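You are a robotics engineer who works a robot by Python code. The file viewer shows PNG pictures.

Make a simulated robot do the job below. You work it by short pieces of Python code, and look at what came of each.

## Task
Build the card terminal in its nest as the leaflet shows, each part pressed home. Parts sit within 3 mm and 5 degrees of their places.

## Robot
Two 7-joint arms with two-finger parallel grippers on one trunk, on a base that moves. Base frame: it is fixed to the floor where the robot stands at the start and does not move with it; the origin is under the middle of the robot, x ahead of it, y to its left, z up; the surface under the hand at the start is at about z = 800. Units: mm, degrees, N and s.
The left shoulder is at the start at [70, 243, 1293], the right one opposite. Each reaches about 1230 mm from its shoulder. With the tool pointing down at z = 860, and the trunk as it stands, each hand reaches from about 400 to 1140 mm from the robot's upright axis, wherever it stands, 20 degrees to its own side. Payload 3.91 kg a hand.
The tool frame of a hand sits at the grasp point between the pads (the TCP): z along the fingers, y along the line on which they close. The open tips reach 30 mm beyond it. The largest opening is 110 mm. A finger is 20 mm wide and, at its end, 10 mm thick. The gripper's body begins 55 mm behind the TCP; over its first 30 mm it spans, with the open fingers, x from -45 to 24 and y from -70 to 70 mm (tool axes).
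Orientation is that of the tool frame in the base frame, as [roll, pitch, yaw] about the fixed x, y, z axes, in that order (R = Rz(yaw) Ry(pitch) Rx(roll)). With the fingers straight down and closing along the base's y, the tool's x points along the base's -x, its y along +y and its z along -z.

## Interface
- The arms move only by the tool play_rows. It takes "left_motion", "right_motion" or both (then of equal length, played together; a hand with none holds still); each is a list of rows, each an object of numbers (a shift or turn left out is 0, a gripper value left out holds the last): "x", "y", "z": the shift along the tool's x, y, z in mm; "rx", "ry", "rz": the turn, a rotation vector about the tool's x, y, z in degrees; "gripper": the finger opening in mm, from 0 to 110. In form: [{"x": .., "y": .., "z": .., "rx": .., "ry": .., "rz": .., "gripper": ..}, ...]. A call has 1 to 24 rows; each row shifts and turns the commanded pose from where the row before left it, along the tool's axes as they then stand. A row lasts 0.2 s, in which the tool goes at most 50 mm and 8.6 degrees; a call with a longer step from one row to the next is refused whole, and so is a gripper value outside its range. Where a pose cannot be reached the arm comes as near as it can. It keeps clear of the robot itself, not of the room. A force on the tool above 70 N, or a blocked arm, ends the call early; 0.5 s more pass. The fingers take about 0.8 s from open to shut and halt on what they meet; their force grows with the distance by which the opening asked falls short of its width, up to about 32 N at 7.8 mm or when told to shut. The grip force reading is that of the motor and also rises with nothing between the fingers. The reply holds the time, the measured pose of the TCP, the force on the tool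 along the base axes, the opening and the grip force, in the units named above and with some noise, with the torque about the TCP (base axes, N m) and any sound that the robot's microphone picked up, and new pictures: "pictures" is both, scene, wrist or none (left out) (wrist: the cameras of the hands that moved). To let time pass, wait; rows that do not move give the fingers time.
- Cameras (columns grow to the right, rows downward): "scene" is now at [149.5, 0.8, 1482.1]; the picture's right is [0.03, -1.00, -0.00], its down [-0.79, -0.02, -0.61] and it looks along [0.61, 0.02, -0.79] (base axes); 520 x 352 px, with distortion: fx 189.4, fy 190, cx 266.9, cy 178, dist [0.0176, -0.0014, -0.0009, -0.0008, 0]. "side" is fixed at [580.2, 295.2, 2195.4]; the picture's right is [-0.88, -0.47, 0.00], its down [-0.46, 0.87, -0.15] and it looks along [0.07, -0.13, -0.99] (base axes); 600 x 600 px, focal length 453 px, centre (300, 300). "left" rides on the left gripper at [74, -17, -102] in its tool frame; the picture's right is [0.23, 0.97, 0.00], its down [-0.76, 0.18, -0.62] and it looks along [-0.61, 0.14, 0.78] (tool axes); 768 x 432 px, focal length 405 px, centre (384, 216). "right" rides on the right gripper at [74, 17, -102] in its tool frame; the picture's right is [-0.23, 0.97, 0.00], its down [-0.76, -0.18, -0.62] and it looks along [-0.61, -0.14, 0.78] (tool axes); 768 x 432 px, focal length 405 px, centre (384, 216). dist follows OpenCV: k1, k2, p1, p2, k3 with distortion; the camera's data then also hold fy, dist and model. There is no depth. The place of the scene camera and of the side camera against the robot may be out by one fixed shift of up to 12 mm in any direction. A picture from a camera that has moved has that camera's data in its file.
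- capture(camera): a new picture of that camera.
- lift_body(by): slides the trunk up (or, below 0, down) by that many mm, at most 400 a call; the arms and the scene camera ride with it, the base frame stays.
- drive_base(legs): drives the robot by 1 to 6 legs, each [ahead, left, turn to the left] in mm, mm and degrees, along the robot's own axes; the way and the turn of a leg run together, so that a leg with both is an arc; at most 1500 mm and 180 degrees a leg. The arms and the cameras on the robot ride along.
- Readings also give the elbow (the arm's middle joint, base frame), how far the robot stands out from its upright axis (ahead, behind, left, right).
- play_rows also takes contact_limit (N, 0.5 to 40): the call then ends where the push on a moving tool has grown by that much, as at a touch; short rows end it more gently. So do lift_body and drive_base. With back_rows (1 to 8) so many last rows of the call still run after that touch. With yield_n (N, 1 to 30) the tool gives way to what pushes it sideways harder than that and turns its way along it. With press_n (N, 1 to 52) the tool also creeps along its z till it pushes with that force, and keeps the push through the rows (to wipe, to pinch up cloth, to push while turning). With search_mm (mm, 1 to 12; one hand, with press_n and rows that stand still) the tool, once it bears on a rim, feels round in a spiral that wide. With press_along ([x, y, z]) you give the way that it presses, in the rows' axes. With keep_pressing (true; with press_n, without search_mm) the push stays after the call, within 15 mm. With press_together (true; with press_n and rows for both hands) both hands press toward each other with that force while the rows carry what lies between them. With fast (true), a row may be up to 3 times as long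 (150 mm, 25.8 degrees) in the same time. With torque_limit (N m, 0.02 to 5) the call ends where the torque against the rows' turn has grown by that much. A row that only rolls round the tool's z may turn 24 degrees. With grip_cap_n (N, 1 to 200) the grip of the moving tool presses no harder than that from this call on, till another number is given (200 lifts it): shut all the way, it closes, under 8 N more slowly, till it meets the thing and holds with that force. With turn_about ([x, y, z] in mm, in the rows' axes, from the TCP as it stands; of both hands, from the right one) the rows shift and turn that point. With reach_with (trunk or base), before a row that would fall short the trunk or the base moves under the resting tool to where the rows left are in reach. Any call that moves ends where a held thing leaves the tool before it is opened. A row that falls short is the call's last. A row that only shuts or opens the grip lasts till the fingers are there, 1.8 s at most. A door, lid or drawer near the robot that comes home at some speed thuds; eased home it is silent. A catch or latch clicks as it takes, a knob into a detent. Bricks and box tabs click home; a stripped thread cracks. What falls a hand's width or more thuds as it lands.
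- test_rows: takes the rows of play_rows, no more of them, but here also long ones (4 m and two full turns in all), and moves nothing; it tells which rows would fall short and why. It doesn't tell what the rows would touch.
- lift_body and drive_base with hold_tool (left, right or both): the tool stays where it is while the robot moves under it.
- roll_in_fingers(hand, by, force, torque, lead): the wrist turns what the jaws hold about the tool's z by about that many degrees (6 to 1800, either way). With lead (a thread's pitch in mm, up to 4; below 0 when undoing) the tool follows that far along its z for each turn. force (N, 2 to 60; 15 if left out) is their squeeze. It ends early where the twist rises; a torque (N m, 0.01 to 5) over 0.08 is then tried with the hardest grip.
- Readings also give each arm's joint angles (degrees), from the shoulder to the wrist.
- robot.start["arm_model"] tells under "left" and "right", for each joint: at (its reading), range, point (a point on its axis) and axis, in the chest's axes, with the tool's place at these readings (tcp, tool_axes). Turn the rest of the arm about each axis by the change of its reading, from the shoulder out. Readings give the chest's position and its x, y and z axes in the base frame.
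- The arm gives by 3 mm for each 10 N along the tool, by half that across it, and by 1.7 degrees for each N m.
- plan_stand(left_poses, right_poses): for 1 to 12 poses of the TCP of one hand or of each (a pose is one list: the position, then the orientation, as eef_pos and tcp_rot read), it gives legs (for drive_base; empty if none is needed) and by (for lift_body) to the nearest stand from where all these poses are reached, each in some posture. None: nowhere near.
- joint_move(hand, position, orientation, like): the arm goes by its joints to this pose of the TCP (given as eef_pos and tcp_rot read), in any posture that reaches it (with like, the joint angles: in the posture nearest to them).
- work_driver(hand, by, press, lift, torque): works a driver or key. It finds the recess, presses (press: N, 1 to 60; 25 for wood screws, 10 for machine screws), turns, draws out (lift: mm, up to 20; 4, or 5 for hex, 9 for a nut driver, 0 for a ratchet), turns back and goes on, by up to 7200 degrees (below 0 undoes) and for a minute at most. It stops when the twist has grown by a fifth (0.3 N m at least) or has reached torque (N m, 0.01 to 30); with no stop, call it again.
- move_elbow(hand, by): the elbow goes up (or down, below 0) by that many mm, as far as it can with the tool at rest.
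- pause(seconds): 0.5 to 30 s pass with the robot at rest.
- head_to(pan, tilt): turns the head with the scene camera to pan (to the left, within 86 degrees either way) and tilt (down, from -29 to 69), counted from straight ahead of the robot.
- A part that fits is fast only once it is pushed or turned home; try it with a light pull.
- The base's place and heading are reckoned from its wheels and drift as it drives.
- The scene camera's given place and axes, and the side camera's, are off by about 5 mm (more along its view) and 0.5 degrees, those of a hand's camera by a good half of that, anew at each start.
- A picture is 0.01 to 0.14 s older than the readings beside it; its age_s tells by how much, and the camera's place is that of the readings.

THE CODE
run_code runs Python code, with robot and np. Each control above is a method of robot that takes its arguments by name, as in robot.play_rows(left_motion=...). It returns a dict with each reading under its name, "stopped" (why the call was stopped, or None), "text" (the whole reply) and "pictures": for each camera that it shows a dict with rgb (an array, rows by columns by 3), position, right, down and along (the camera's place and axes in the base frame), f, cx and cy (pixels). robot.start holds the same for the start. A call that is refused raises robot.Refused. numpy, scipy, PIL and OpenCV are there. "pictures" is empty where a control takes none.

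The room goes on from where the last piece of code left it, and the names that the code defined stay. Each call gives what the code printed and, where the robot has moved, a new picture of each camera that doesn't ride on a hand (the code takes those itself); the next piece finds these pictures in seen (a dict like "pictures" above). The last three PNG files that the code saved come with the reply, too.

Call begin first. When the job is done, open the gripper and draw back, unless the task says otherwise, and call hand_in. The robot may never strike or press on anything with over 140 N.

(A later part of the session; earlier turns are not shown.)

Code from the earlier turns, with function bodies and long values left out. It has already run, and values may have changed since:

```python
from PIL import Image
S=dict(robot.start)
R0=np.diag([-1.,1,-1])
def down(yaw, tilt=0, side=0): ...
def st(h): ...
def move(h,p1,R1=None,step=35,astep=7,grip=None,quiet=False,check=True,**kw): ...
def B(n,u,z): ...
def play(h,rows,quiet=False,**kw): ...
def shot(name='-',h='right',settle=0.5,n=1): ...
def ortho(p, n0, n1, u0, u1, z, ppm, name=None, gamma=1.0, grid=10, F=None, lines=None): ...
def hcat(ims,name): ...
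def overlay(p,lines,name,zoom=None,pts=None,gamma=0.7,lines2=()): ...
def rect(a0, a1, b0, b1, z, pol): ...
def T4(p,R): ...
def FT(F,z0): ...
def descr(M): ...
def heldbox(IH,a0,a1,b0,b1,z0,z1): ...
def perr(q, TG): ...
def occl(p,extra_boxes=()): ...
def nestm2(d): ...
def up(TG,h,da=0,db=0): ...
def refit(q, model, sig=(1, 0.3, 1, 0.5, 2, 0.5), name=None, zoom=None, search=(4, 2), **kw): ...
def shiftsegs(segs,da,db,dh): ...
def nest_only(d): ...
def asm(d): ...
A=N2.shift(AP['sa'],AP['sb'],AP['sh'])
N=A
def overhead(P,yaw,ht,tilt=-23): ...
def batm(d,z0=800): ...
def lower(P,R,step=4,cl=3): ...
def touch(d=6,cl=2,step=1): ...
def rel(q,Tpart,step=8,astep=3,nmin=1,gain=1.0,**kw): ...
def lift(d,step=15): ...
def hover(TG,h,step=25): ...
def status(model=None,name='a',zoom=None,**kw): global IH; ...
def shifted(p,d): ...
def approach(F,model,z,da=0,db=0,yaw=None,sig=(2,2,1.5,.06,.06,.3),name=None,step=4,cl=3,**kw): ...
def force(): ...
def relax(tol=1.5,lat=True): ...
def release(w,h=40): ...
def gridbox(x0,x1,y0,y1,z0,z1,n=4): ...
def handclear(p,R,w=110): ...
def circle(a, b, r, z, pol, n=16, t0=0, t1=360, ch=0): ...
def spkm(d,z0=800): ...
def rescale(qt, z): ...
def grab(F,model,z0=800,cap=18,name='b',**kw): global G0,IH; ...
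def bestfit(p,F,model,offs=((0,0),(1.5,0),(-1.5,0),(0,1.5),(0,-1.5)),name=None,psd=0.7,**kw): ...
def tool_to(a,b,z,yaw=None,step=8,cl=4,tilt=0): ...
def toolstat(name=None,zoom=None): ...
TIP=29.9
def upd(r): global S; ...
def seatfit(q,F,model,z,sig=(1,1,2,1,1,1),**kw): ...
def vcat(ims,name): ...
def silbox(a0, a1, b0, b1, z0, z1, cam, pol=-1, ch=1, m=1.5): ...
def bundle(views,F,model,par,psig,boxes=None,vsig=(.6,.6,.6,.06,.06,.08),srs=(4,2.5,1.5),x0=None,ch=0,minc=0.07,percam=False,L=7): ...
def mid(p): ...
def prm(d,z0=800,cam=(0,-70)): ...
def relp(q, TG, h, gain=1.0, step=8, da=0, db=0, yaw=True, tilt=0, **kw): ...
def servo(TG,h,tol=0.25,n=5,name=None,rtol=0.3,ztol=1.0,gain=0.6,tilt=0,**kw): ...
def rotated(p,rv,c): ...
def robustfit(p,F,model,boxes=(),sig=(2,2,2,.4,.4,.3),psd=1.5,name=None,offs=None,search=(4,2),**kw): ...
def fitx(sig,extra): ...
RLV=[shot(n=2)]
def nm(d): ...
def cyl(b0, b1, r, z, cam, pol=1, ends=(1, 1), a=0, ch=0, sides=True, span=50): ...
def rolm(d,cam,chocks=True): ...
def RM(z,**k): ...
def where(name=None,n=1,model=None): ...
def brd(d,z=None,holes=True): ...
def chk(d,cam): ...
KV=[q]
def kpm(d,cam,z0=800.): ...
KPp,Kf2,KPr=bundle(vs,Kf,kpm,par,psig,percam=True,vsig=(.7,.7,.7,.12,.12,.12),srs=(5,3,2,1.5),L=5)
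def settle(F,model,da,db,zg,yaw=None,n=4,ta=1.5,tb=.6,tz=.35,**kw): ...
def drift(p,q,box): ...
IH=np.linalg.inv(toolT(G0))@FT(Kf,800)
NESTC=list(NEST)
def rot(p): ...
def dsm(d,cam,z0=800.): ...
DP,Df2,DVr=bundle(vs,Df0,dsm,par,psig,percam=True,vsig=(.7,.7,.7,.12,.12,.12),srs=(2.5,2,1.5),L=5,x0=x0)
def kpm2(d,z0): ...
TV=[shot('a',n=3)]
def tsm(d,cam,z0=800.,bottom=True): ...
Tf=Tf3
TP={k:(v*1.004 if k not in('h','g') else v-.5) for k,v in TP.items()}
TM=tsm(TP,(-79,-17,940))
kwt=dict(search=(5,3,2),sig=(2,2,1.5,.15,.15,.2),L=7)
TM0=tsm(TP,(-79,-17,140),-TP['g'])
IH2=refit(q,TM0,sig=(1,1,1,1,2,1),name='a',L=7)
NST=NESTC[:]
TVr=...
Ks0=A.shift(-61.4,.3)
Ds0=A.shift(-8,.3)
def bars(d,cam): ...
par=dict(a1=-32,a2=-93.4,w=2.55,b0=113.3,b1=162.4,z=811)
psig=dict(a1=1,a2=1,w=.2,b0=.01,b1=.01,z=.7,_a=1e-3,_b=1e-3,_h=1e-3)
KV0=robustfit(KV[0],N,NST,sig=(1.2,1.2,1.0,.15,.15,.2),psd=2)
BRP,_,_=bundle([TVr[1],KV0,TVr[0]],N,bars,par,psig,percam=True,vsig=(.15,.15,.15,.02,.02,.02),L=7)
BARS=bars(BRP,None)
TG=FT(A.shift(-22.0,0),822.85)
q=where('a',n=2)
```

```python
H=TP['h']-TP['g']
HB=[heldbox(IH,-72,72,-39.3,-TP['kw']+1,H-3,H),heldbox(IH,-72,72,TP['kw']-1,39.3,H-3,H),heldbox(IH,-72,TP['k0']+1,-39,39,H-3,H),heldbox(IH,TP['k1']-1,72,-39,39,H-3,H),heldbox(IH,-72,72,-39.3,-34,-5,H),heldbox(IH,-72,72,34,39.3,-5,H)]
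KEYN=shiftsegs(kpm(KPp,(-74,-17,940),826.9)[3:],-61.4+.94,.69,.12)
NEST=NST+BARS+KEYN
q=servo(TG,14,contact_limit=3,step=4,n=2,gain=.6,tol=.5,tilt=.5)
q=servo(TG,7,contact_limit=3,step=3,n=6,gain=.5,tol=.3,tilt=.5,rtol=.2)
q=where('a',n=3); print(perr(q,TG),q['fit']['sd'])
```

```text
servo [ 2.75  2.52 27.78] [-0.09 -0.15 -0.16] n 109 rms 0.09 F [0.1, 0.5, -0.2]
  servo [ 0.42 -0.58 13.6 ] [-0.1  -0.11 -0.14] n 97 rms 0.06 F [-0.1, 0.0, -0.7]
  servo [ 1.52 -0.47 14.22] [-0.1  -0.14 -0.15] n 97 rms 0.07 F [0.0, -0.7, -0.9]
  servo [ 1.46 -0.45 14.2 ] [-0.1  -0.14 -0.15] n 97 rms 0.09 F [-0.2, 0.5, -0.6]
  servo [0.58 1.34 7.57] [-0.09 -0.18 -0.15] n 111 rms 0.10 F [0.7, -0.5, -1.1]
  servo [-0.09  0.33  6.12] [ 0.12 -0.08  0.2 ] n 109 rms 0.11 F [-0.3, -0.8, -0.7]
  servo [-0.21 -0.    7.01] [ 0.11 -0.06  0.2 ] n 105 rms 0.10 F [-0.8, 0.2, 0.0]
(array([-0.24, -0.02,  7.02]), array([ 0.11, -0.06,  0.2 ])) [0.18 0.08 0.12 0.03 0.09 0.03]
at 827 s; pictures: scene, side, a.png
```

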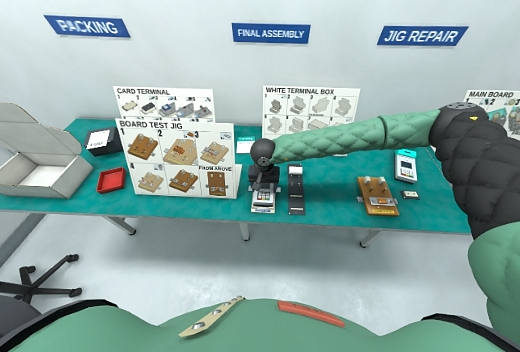

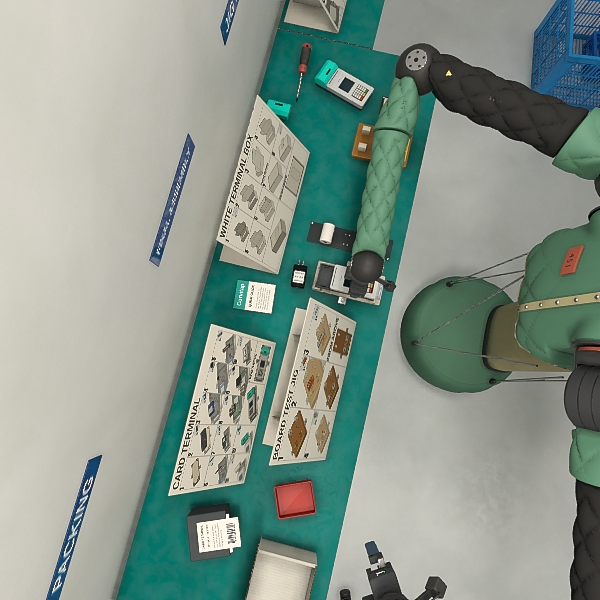

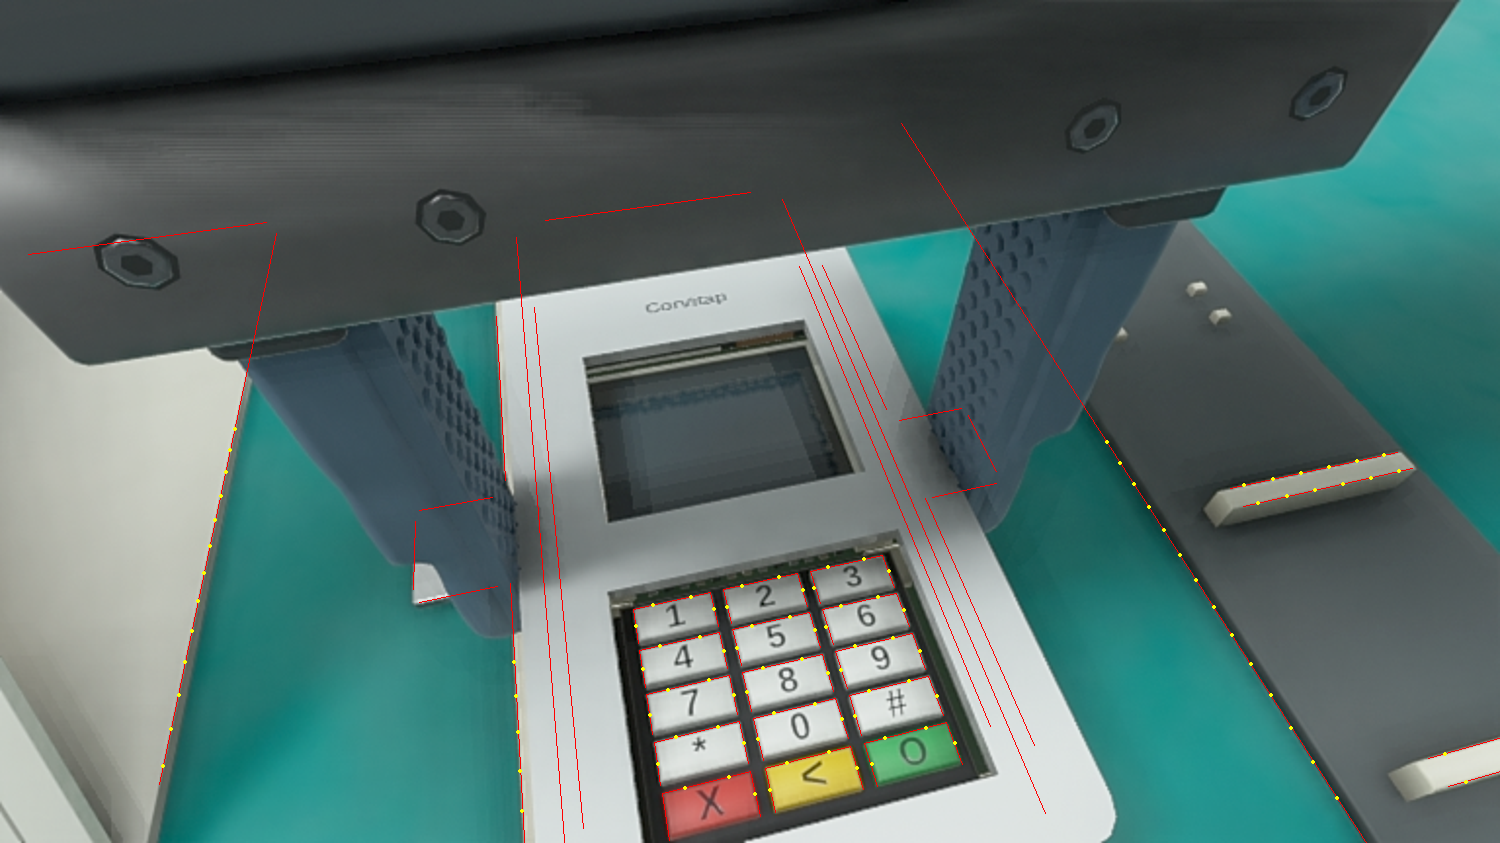

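```python
r=relp(q,TG,-2,gain=.6,step=.8,contact_limit=4)
q=status(TM0,name='a',L=7,sig=(1,1,1,1,2,1))
```

```text
>> stopped in row 11 (right hand): the force on the tool changed by as much as was asked; the commanded pose now lies on the row's line, as far along as the tool got
  refit n 35 rms 0.13 x [ 0.01 -0.02 -0.06 -0.39  0.01 -0.01] sd [0.11 0.08 0.14 0.31 0.16 0.08]
STATUS part [ 0.39 -0.11  1.88] [-0.05  0.03  0.17] F [ 0.1   0.02 -0.2 ] M [-0.02, 0.0, 0.02] w 74.9
at 830 s; pictures: scene, side, a.png
```

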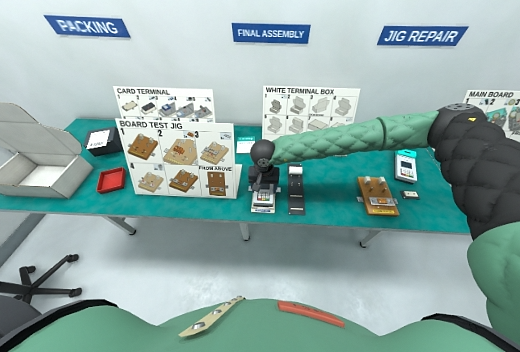

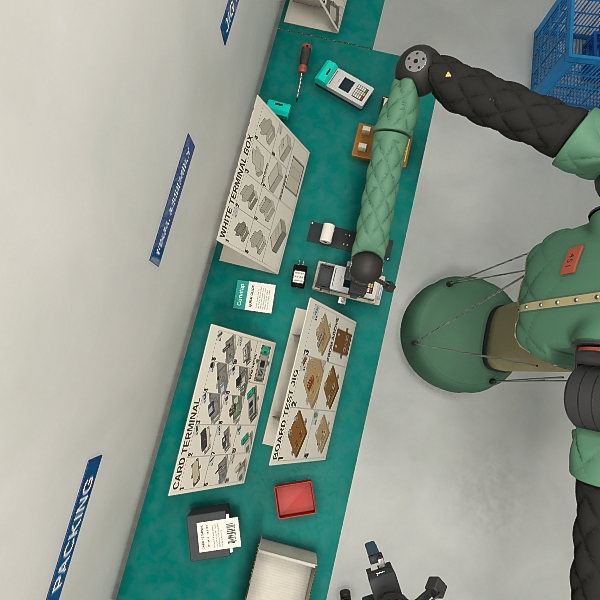

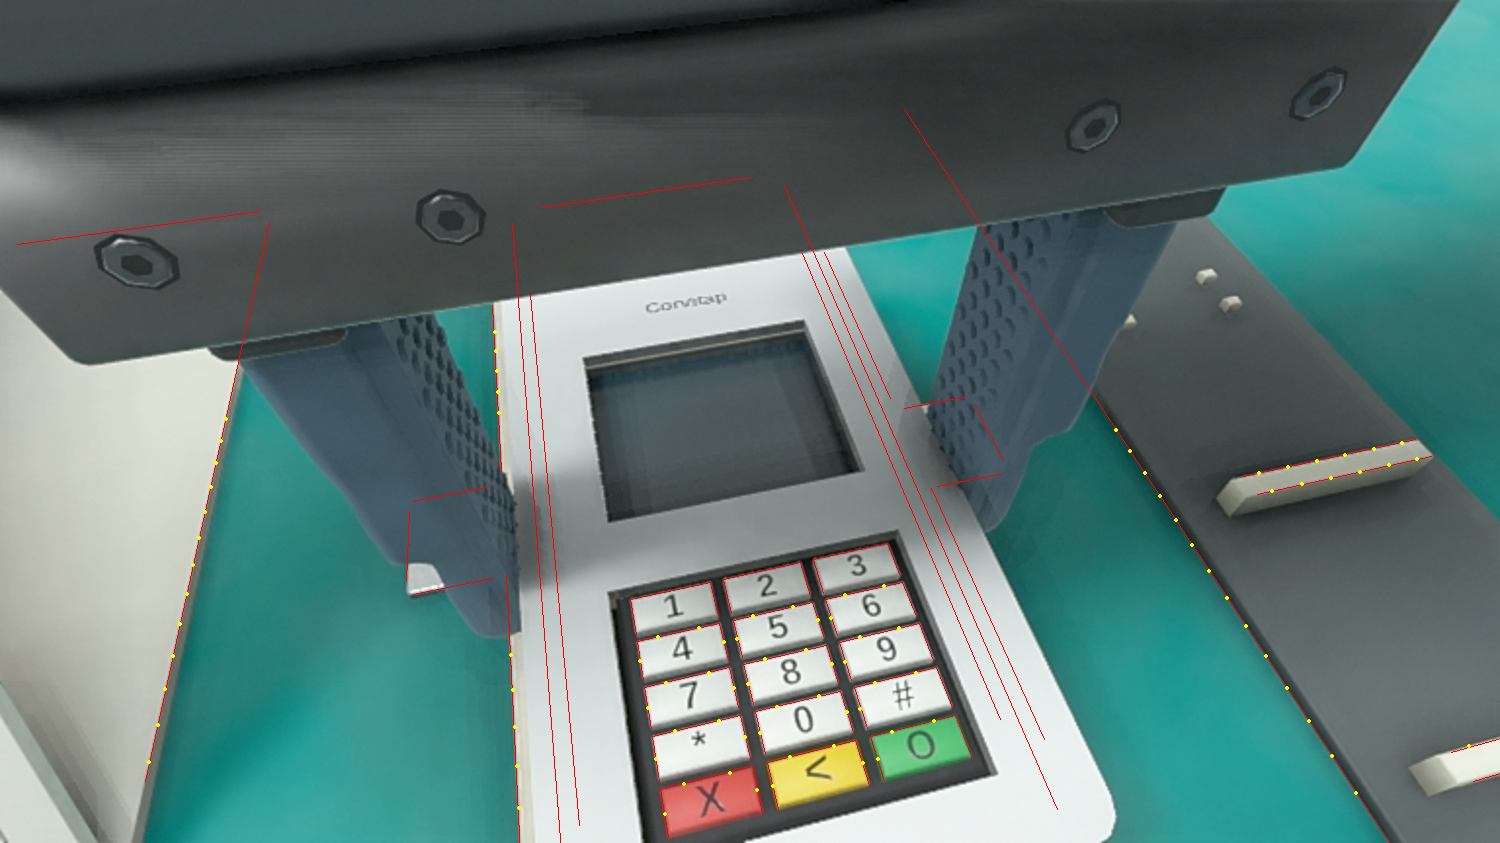

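```python
def wrench(n=.8):
    upd(robot.pause(seconds=n)); Fv=np.array(S['right_ft_force']); Mv=np.array(S['right_moment'])
    f=np.array([Fv@A.ea,Fv@A.eb,Fv[2]]); 
    if Fv[2]>2:
        # where a vertical push would give this torque (force taken at the rim's height)
        h=np.array([0,0,-0.032]); M2=Mv-np.cross(h,Fv); r=np.array([-M2[1],M2[0],0])/Fv[2]*1000
        print('  F(a,b,z)',f,'bears at (a,b) from TCP',np.array([r@A.ea,r@A.eb]))
    else: print('  F(a,b,z)',f,Mv)
r=play('right',[dict(x=0)]*8,press_n=6); wrench()
q=status(TM0,name='a',L=7,sig=(1,1,1,1,2,1),zoom=(220,0,500,200))
```

```text
** t=831.7 heard: snap
  >> heard: snap
right t 831.7 pos [556.9, -26.0, 854.0] rot [-180.0, 0.0, -166.1] F [-0.7, 0.3, 6.9] M [-0.07, 0.01, 0.0] w 74.9 gf 25.2 stop None
  F(a,b,z) [-0.61 -0.05  6.  ] bears at (a,b) from TCP [-4.85 18.85]
  refit n 37 rms 0.11 x [ 0.05 -0.04 -0.08 -0.11 -0.09  0.03] sd [0.1  0.07 0.13 0.3  0.15 0.07]
STATUS part [ 0.73 -0.09 -0.28] [-0.28 -0.09  0.19] F [-2.18 -0.34  7.  ] M [-0.08, 0.0, -0.02] w 74.9
at 833 s; pictures: scene, side, a.png
```

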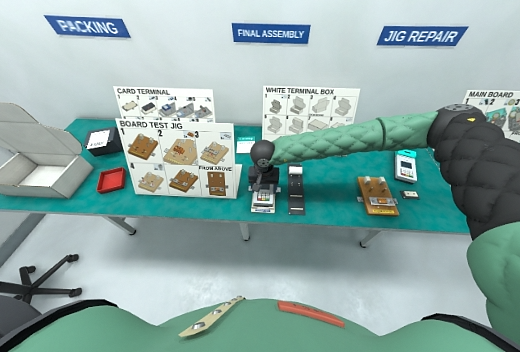

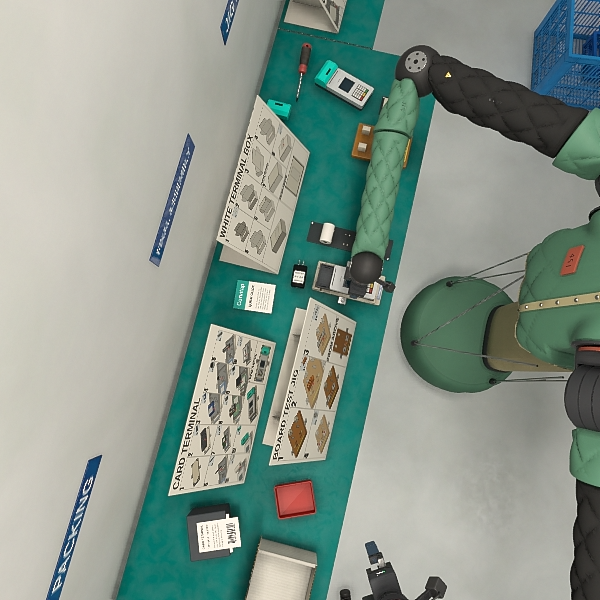

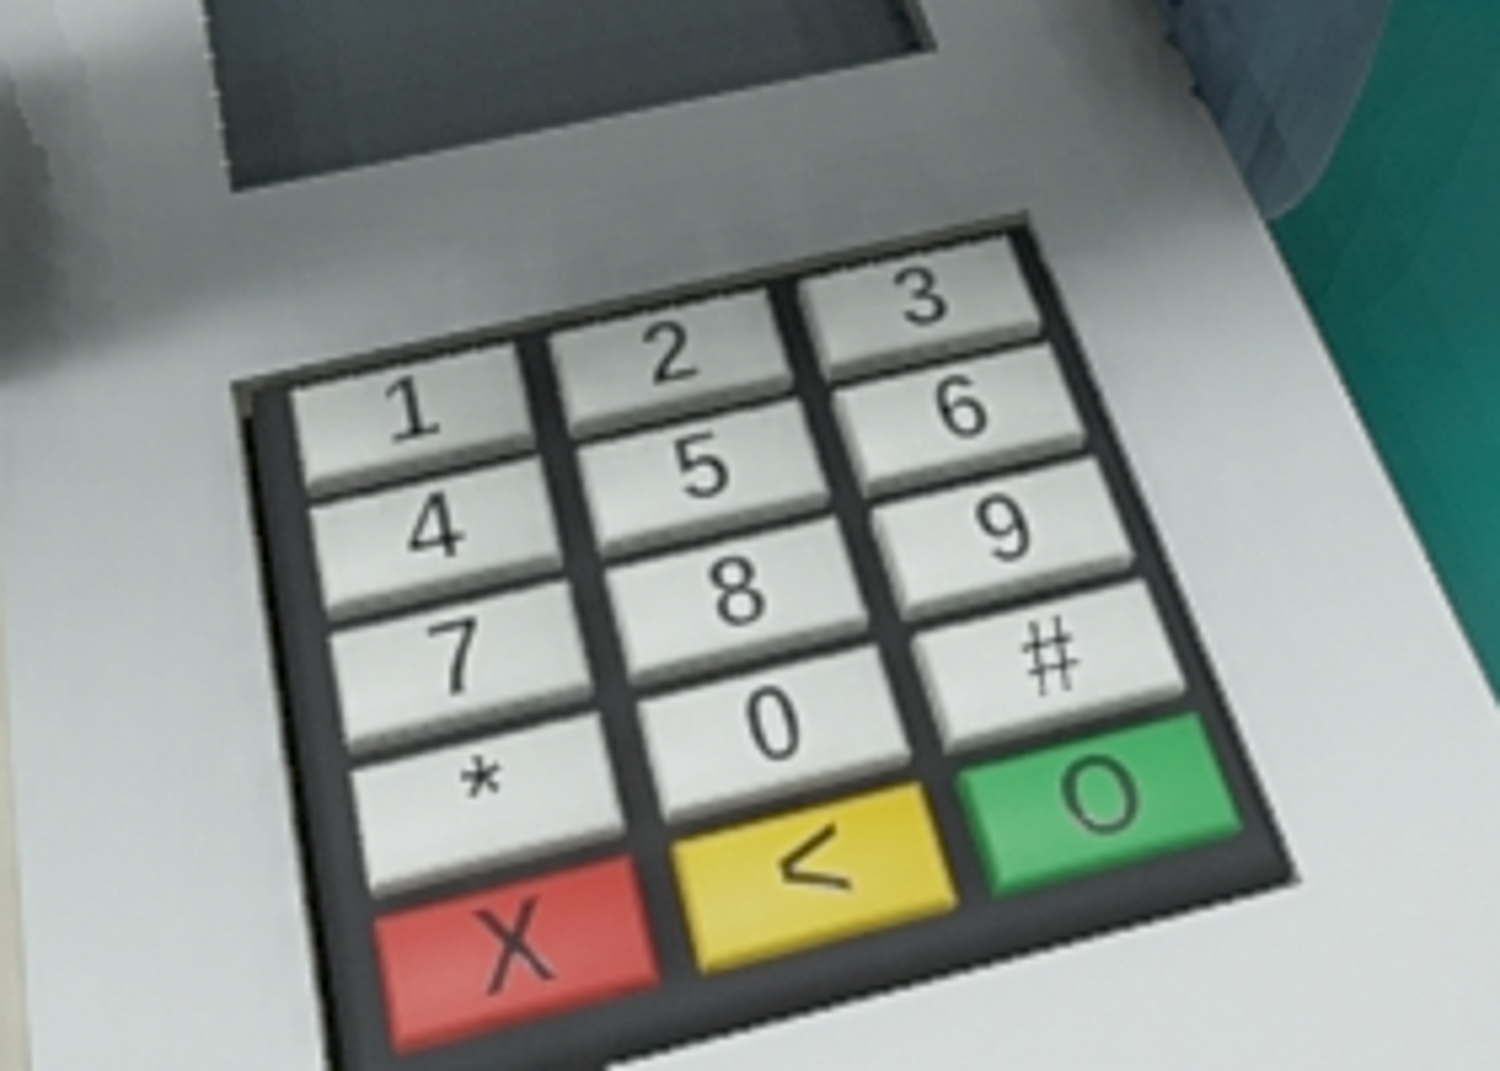

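```python
r=play('right',[dict(x=0)]*6,press_n=16)
q=status(TM0,name=None,L=7,sig=(1,1,1,1,2,1))
relax(); play('right',[dict(gripper=94)]); HB=[]
lift(12,4); lift(28,14); play('right',[dict(gripper=105)],quiet=True)
move('right',A(-85,0,885),down(A.hd),step=20,quiet=True); FV=[shot('a',n=3)]
move('right',A(60,0,890),down(A.hd),step=25,quiet=True); FV.append(shot(n=3))
p,R=overhead(A(62,5,820),A.hd,205); print(handclear(p,R,105)); move('right',p,R,step=20,quiet=True); FV.append(shot('b',n=3))
move('right',A(100,138,900),down(A.hd),step=25,quiet=True); PL=[shot('c',n=3)]
```

```text
right t 834.4 pos [556.9, -26.0, 853.9] rot [-180.0, 0.1, -166.1] F [0.6, -1.6, 15.3] M [-0.1, -0.01, 0.01] w 74.9 gf 24.6 stop None
  refit n 37 rms 0.11 x [ 0.01 -0.01 -0.   -0.03 -0.   -0.  ] sd [0.1  0.07 0.13 0.3  0.15 0.07]
STATUS part [ 0.74 -0.09 -0.33] [-0.26 -0.12  0.18] F [ 0.9   0.12 14.1 ] M [-0.15, 0.03, 0.0] w 74.9
relax [ 0.3 -0.3  1.2] 2
right t 837.9 pos [557.1, -26.3, 853.7] rot [-179.8, 0.0, -166.0] F [-1.1, 0.3, 0.5] M [-0.03, -0.01, -0.01] w 94.0 gf 0.0 stop None
{'btj': 69, 'wtb': 122}
at 848 s; pictures: scene, side, a.png, b.png, c.png
```

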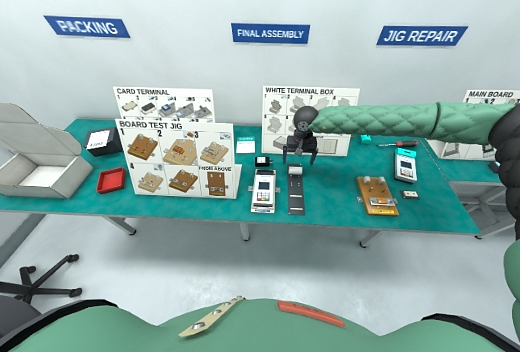

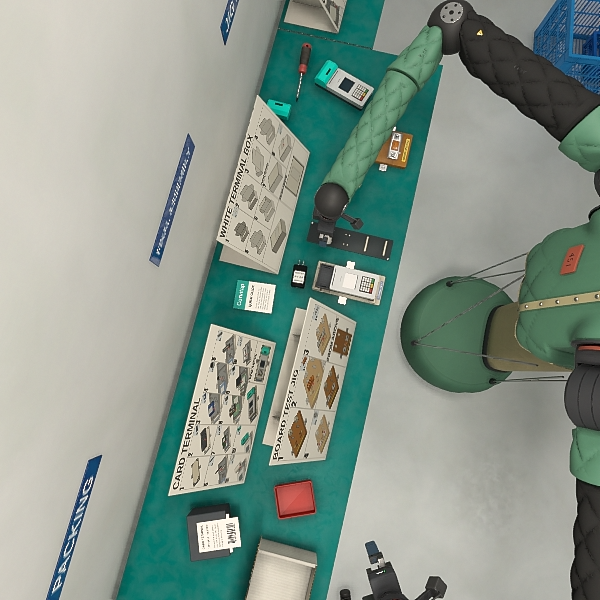

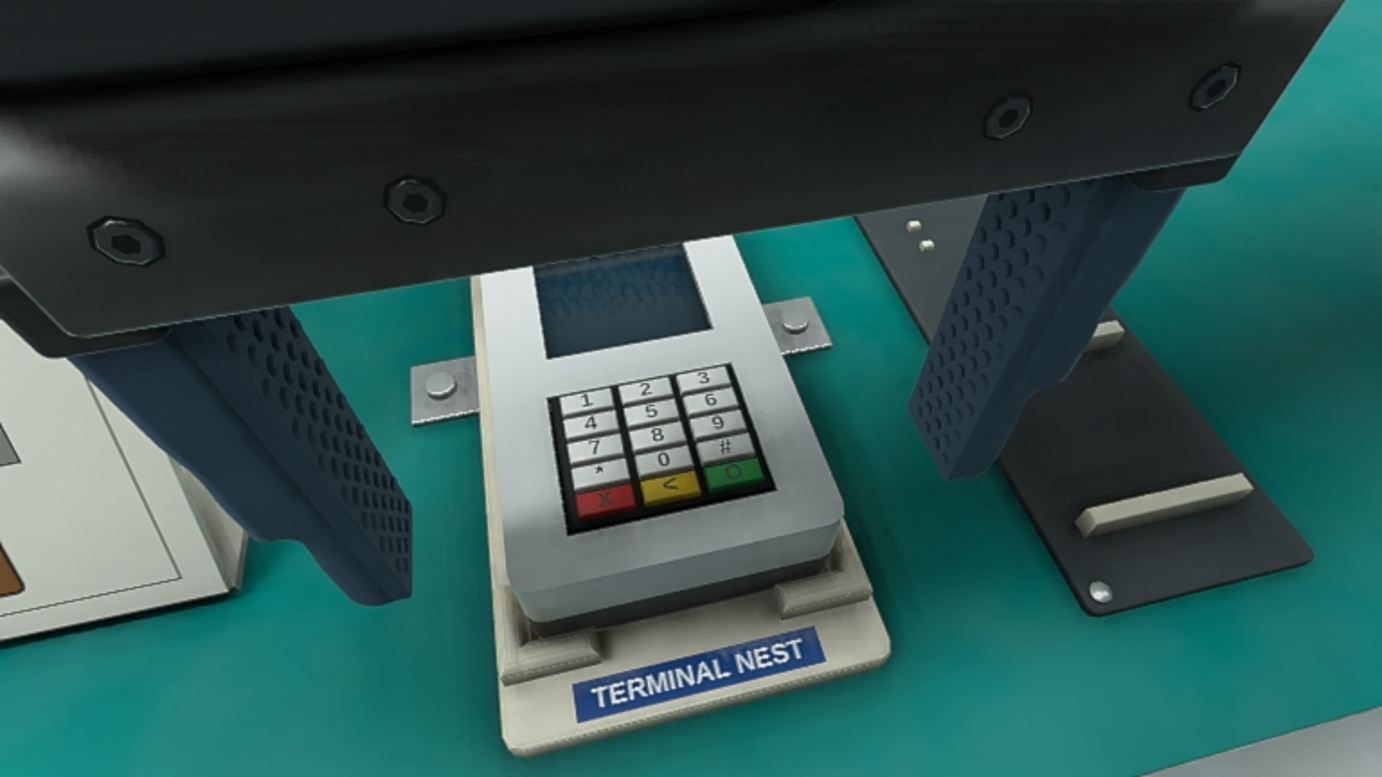

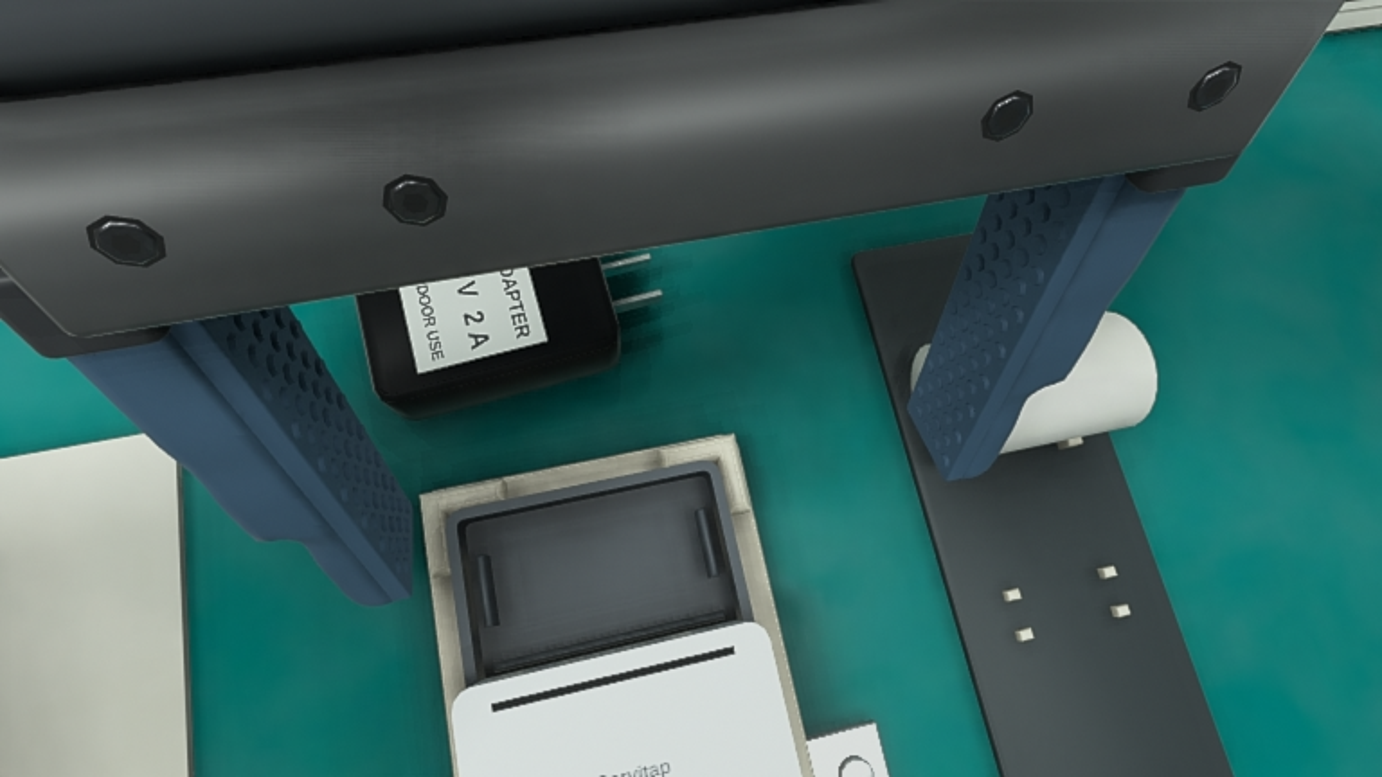

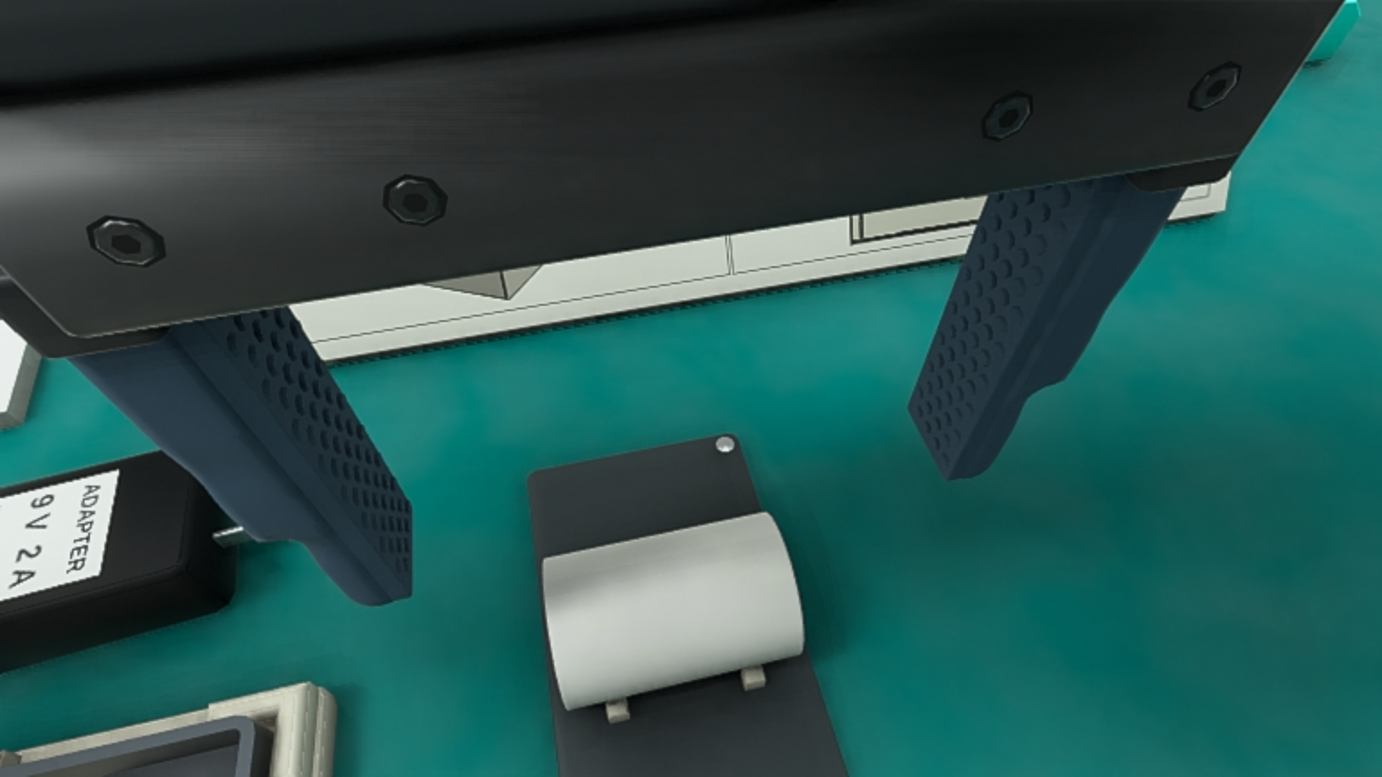

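```python
move('right',A(65,138,880),down(A.hd),step=25,quiet=True); PL.append(shot(n=3))
p,R=overhead(A(85,138,820),A.hd,205); print(handclear(p,R,105)); move('right',p,R,step=20,quiet=True); PL.append(shot(n=3))
def plm(d,cam,z0=None):
    z=d['z'] if z0 is None else z0; r=d['r']; S_=cyl(-d['L']+2,d['L']-2,r,z,cam,1,(0,0))
    v=np.array([cam[0],cam[2]-z],float); v/=np.linalg.norm(v); u=np.array([v[1],-v[0]])
    pt=lambda t,b,rr=r:(rr*(np.cos(t)*u[0]+np.sin(t)*v[0]),b,z+rr*(np.cos(t)*u[1]+np.sin(t)*v[1]))
    ts=np.radians(np.linspace(20,160,11)); k=r*1.005
    sg=-1 if cam[1]<-d['L'] else 1; S_+=[(pt(sg*ts[i],-d['L'],k),pt(sg*ts[i+1],-d['L'],k),1) for i in range(10)]
    sg=-1 if cam[1]>d['L'] else 1; S_+=[(pt(sg*ts[i+1],d['L'],k),pt(sg*ts[i],d['L'],k),1) for i in range(10)]
    return S_
Pf=A.shift(96,136)
hcat([ortho(mid(p),-30,30,-40,40,820,8,F=Pf,grid=10) for p in (PL[0],PL[2])],'a')
NEST=[s for i,s in enumerate(NST) if i not in(20,)]+BARS
TSs=shiftsegs(tsm(TP,(60,-12,1000),822.6-TP['g']),-21.5,0,0)
FVr=[robustfit(p,N,NEST,sig=(1.2,1.2,1.0,.15,.15,.2),psd=.9) for p in FV]
for q in FVr: print(q['off'],q['fit']['n'],'%.2f'%q['fit']['rms'])
vcat([ortho(FVr[2],40,100,-45,45,z,12,F=A,grid=5,gamma=.5) for z in (818,)],'b')
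```

```text
{'btj': 197, 'wtb': 102}
[-0.17 -1.5   0.52] 52 0.10
[ 1.13 -1.08  0.98] 49 0.17
[ 1.56 -1.46  0.62] 75 0.17
at 852 s; pictures: scene, side, a.png, b.png
```

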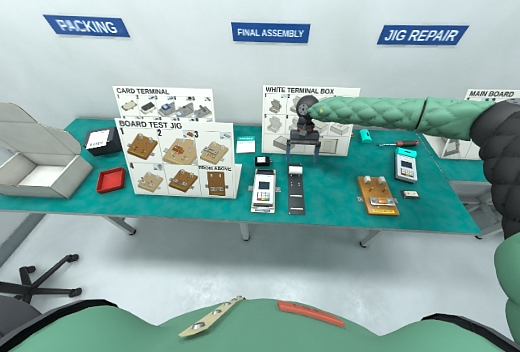

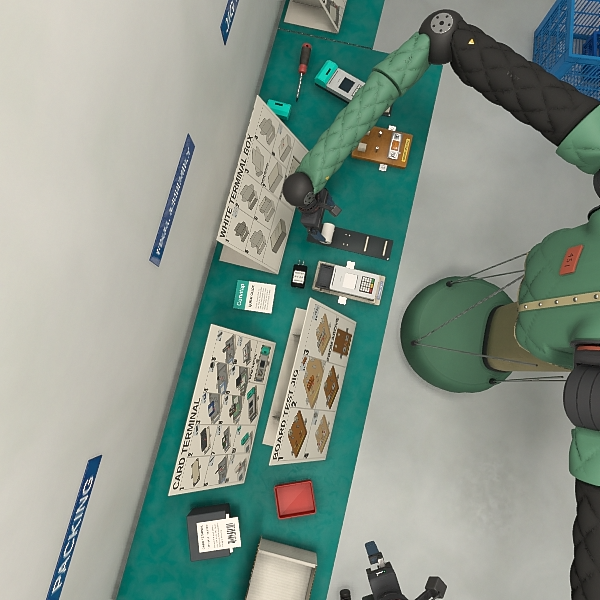

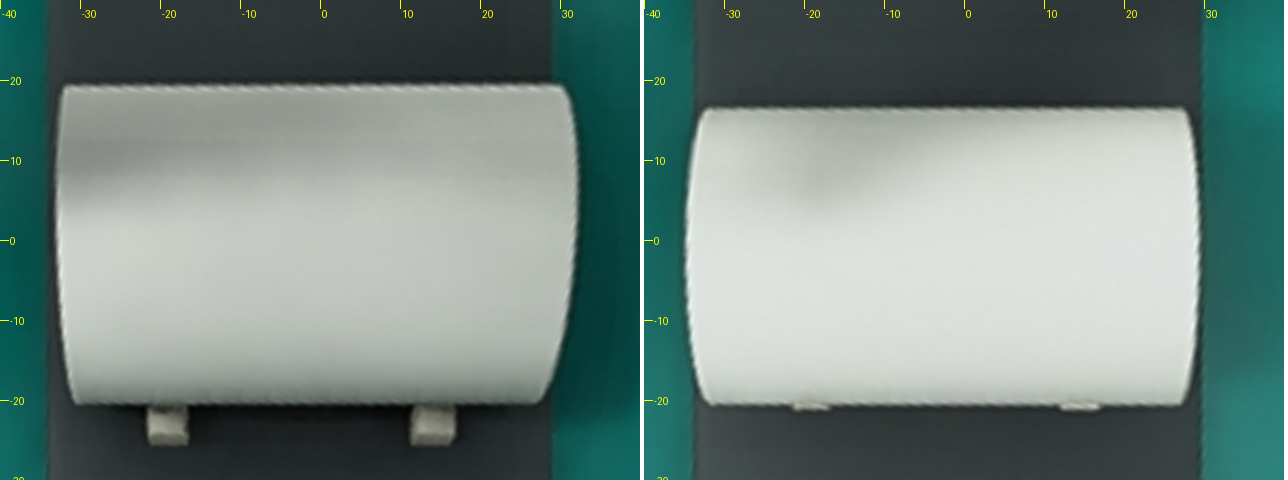

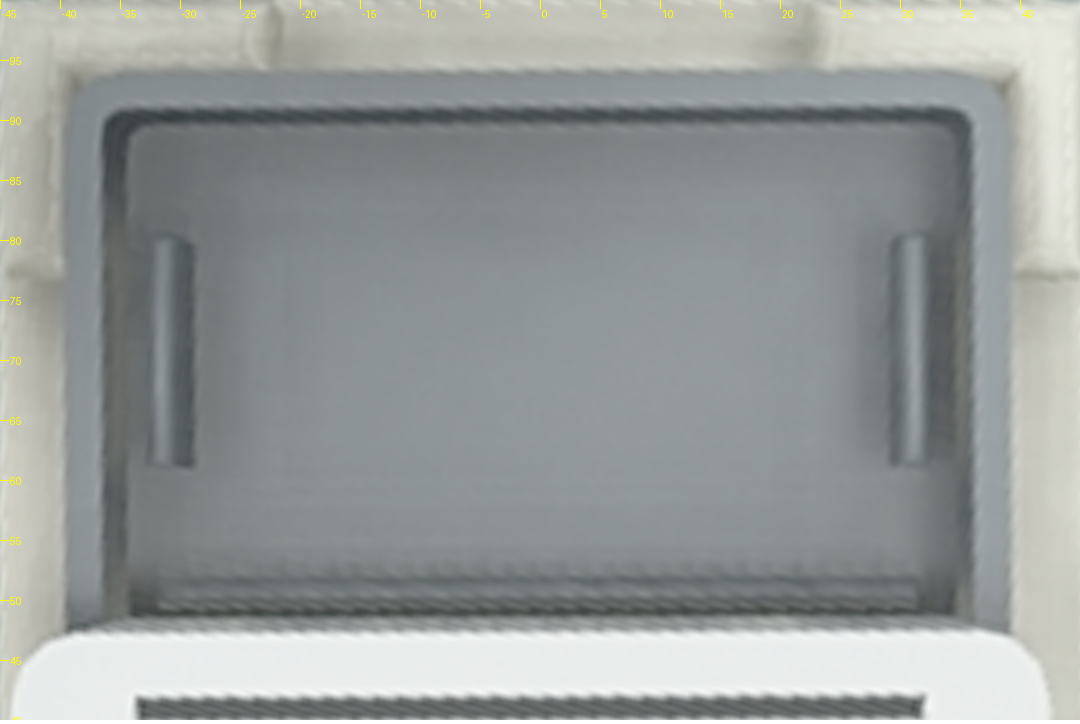

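```python
Pf=A.shift(94,133.8); par=dict(z=821,r=18.3,L=29.4); psig=dict(z=1,r=.3,L=.5,_a=3,_b=3)
vs=[mid(p) for p in PL]+[mid(RLV[1])]
LP,Pf,PLr=bundle(vs,Pf,plm,par,psig,percam=True,vsig=(.7,.7,.7,.12,.12,.12),srs=(6,4,2,1.5),L=6); print(A.inv(Pf.o),Pf.hd)
def LM(z): return plm(LP,(-74.,-17.,z+102.))
kwl=dict(search=(5,3,2),sig=(2,2,1.5,.1,.1,.2),L=6)
move('right',Pf(0,.7,885),down(Pf.hd),step=20,quiet=True,grip=72)
zg=LP['z']-LP['r']+14.5+TIP
approach(Pf,LM(885),862,db=.7,step=8,**kwl)
approach(Pf,LM(862),zg+.5,db=.7,step=5,**kwl)
q=settle(Pf,LM(zg),0,.7,zg,tz=.6,ta=1,**kwl); overlay(q,[np.array([Pf(*s[0]),Pf(*s[1])]) for s in LM(zg)],'a',None,q['fit']['U'])
```

```text
{'z': '821.26±0.79', 'r': '18.30±0.09', 'L': '29.02±0.14', '_a': '0.44±0.48', '_b': '0.54±0.41', '_h': '-0.03±0.13'}
 view 0 38 rms 0.10 [-0.32  0.05  0.32 -0.02  0.01  0.02]
 view 1 38 rms 0.08 [ 0.15 -0.33  0.15 -0.04 -0.02  0.01]
 view 2 38 rms 0.10 [-0.6   0.43 -0.16  0.04  0.06 -0.01]
 view 3 27 rms 0.10 [ 0.79 -0.17 -0.18 -0.   -0.06 -0.02]
[ 94.44 134.34   0.  ] 14.000404189724009
  at [  0.82   1.41 886.65] n 38 rms 0.08 off [ 0.19 -0.14 -0.29]
  at [ -0.21   1.17 862.12] n 38 rms 0.15 off [ 0.55  0.   -0.5 ]
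  at [ -1.3    0.87 847.75] n 36 rms 0.16 off [-0.71 -0.02 -0.52]
    [-1.3   0.17  0.38] [-0.04  0.21 -0.08]
  at [ -0.15   0.18 848.18] n 35 rms 0.16 off [ 0.49 -0.2  -0.2 ]
    [-0.15 -0.52  0.82] [ 0.    0.26 -0.08]
  at [ -0.51   1.35 847.66] n 36 rms 0.14 off [-0.26  0.2  -0.83]
    [-0.51  0.65  0.29] [-0.02 -0.27 -0.1 ]
  at [  0.49   0.49 847.39] n 35 rms 0.16 off [ 0.56 -0.47 -0.47]
    [ 0.49 -0.21  0.03] [-0.13 -0.16  0.4 ]
at 861 s; pictures: scene, side, a.png
```

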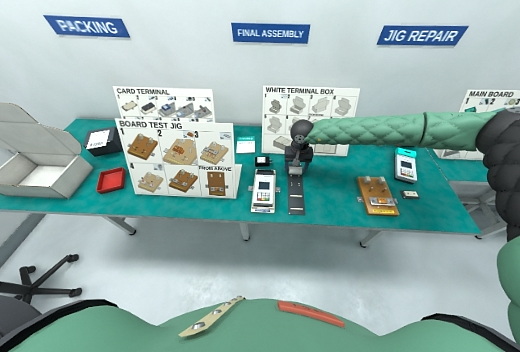

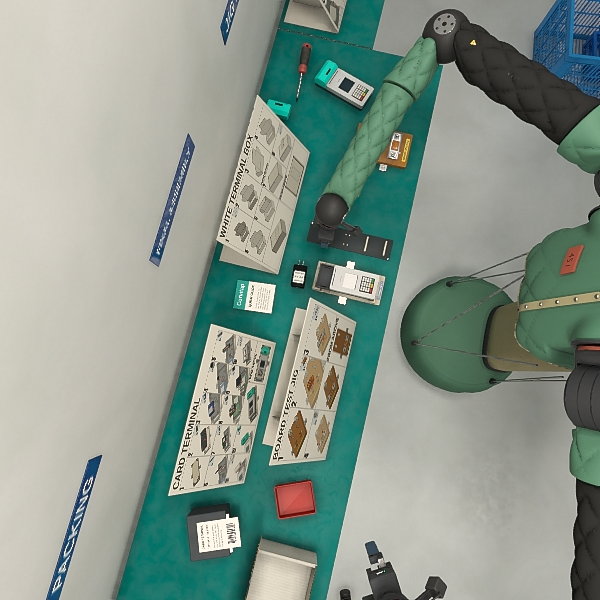

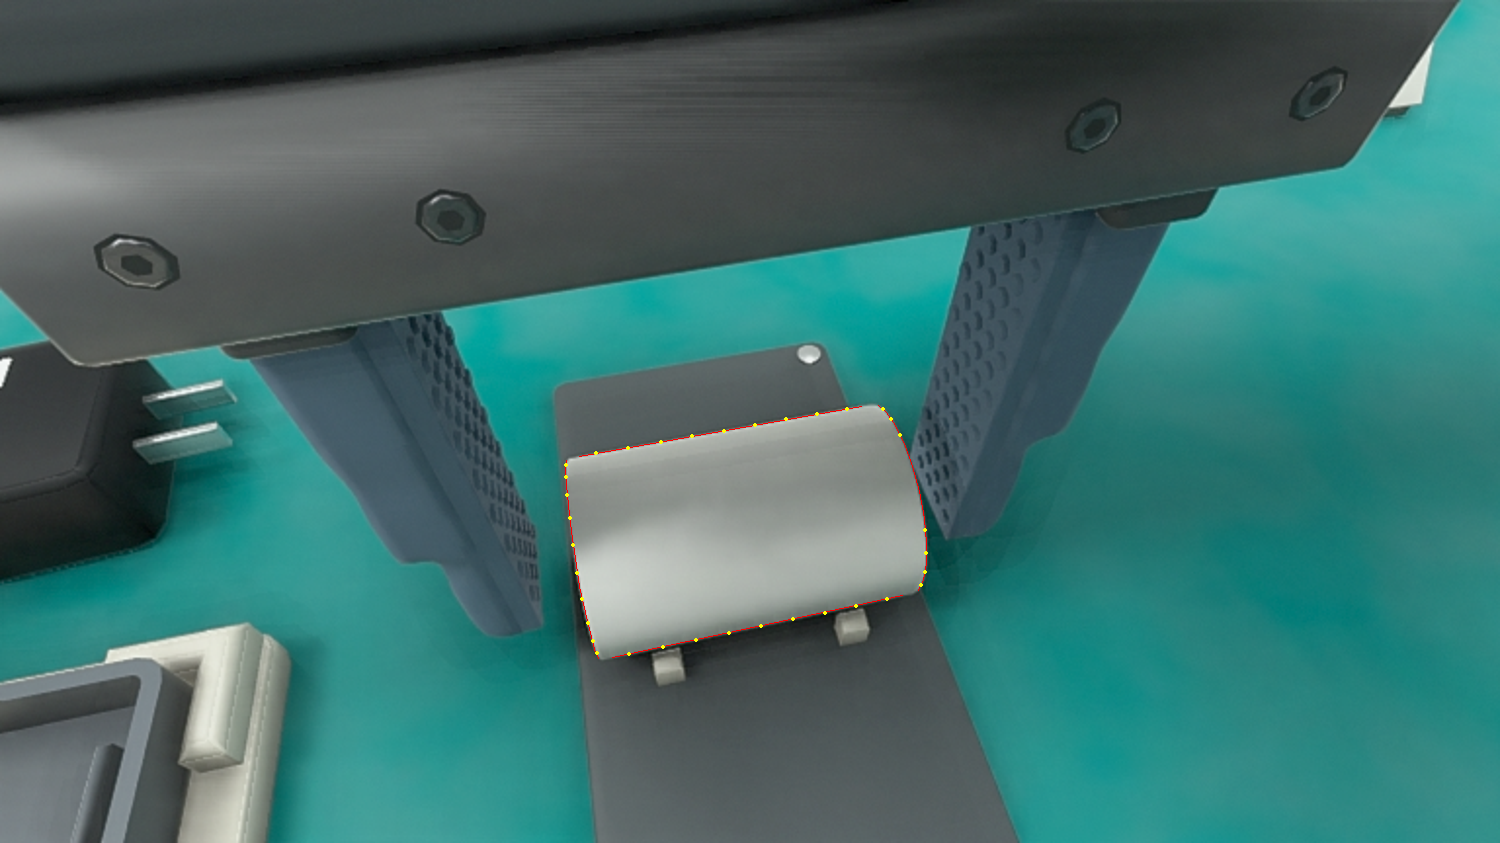

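```python
grab(Pf,LM(zg),z0=LP['z']-LP['r'],cap=16,name=None,**kwl)
LM0=plm(LP,(-74.,-17.,zg+102-LP['z']+LP['r']),LP['r'])
lift(8,3); q=shot(n=2); IH2=refit(q,LM0,sig=(1,1,1,1,.01,1),L=6); print(descr(IH2@T4([0,0,0],R0))); st('right')
Ts=A.shift(-21.6,0)
for p in FVr: r=seatfit(p,Ts,tsm(TP,Ts.inv(p['position']),822.6-TP['g'],bottom=False),822.6,L=7,sig=(1,1,1,.2,.2,.5))
```

```text
right t 862.9 pos [707.7, -126.5, 847.2] rot [180.0, -0.2, -165.6] F [-0.1, 1.0, 1.6] M [-0.02, 0.03, -0.03] w 56.0 gf 15.4 stop None
n 22 rms 0.14 x [-1.97  0.22  1.25  0.01  0.   -0.  ] sd [0.26 0.31 0.26 0.1  0.1  0.13]
in hand xyz [ 0.51  0.86 43.85] rotvec [ 0.1  -0.13  0.45]
  refit n 22 rms 0.12 x [-0.04  0.07  0.06  0.18 -0.    0.09] sd [0.13 0.26 0.23 0.59 0.01 0.35]
xyz [ 0.54  0.93 43.78] rotvec [-0.08 -0.13  0.35]
right t 864.9 pos [708.8, -126.4, 854.9] rot [180.0, -0.2, -165.6] F [0.5, 0.3, -0.4] M [0.0, 0.01, 0.01] w 56.0 gf 15.5 stop None
  seat [ 0.18 -0.24  0.16] rot [-0.06  0.01  0.19] n 47 rms 0.11 sd [0.22 0.07 0.22 0.18 0.17 0.13]
  seat [-0.69 -0.15 -0.01] rot [-0.01  0.    0.04] n 32 rms 0.14 sd [0.14 0.14 0.33 0.2  0.19 0.14]
  seat [-0.78  0.02  0.29] rot [0.   0.11 0.15] n 29 rms 0.21 sd [0.08 0.24 0.91 0.2  0.17 0.14]
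at 865 s; pictures: scene, side
```

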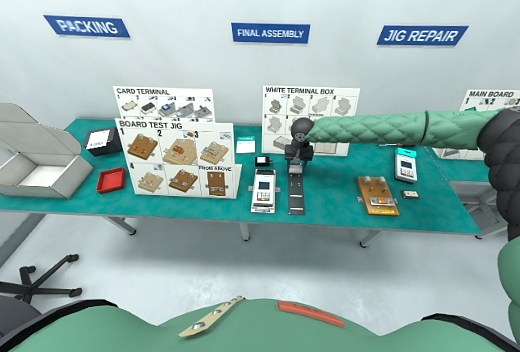

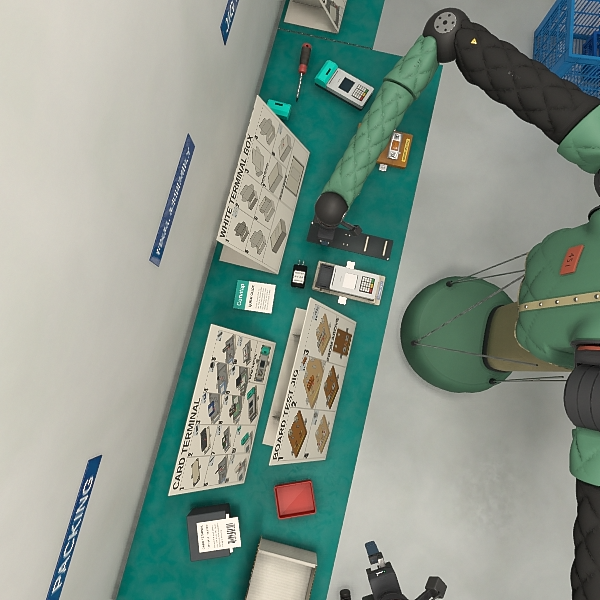

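```python
TSs=shiftsegs(tsm(TP,(20,-17,1000),822.7-TP['g'])[:3]+tsm(TP,(20,-17,1000),822.7-TP['g'])[-2:],-22.3,-.1,0.1)
print(len(NST),[ (i,np.round(s[0]).tolist(),np.round(s[1]).tolist()) for i,s in enumerate(NST) if i>=15])
NEST=[s for i,s in enumerate(NST) if i<15]+[NST[19]]+[((52,38.6,822.55),(85,38.6,822.55),0),((85,-38.6,822.55),(52,-38.6,822.55),0)]+BARS+TSs
TG=FT(A.shift(70.9,0),810.8); HB=[heldbox(IH,-18.5,18.5,-29.5,29.5,0,37)]
ang=np.radians(np.arange(0,360,20)); Pc=np.array([[18.5*np.cos(t),s*29.5,18.3+18.5*np.sin(t)] for t in ang for s in(1,-1)]); HB=[Pc@IH[:3,:3].T+IH[:3,3]]
lift(48,12); hover(TG,48,step=20); hover(TG,26,step=6)
q=where('a',n=2); print(perr(q,TG),q['off'],q['all'],q['fit']['sd'],q['fit']['rms'])
```

```text
21 [(15, [-85.0, 39.0, 823.0], [85.0, 39.0, 823.0]), (16, [85.0, -39.0, 823.0], [-85.0, -39.0, 823.0]), (17, [-70.0, 36.0, 823.0], [55.0, 36.0, 823.0]), (18, [55.0, -36.0, 823.0], [-70.0, -36.0, 823.0]), (19, [90.0, 30.0, 823.0], [90.0, -30.0, 823.0]), (20, [-90.0, -20.0, 823.0], [-90.0, 20.0, 823.0])]
(array([ 1.71, -0.26, 25.91]), array([ 0.24, -0.46, -0.09])) [ 0.44 -0.66  0.37] [64, 64, 64, 64, 64] [0.24 0.18 0.17 0.04 0.1  0.05] 0.19635110749811158
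at 869 s; pictures: scene, side, a.png
```

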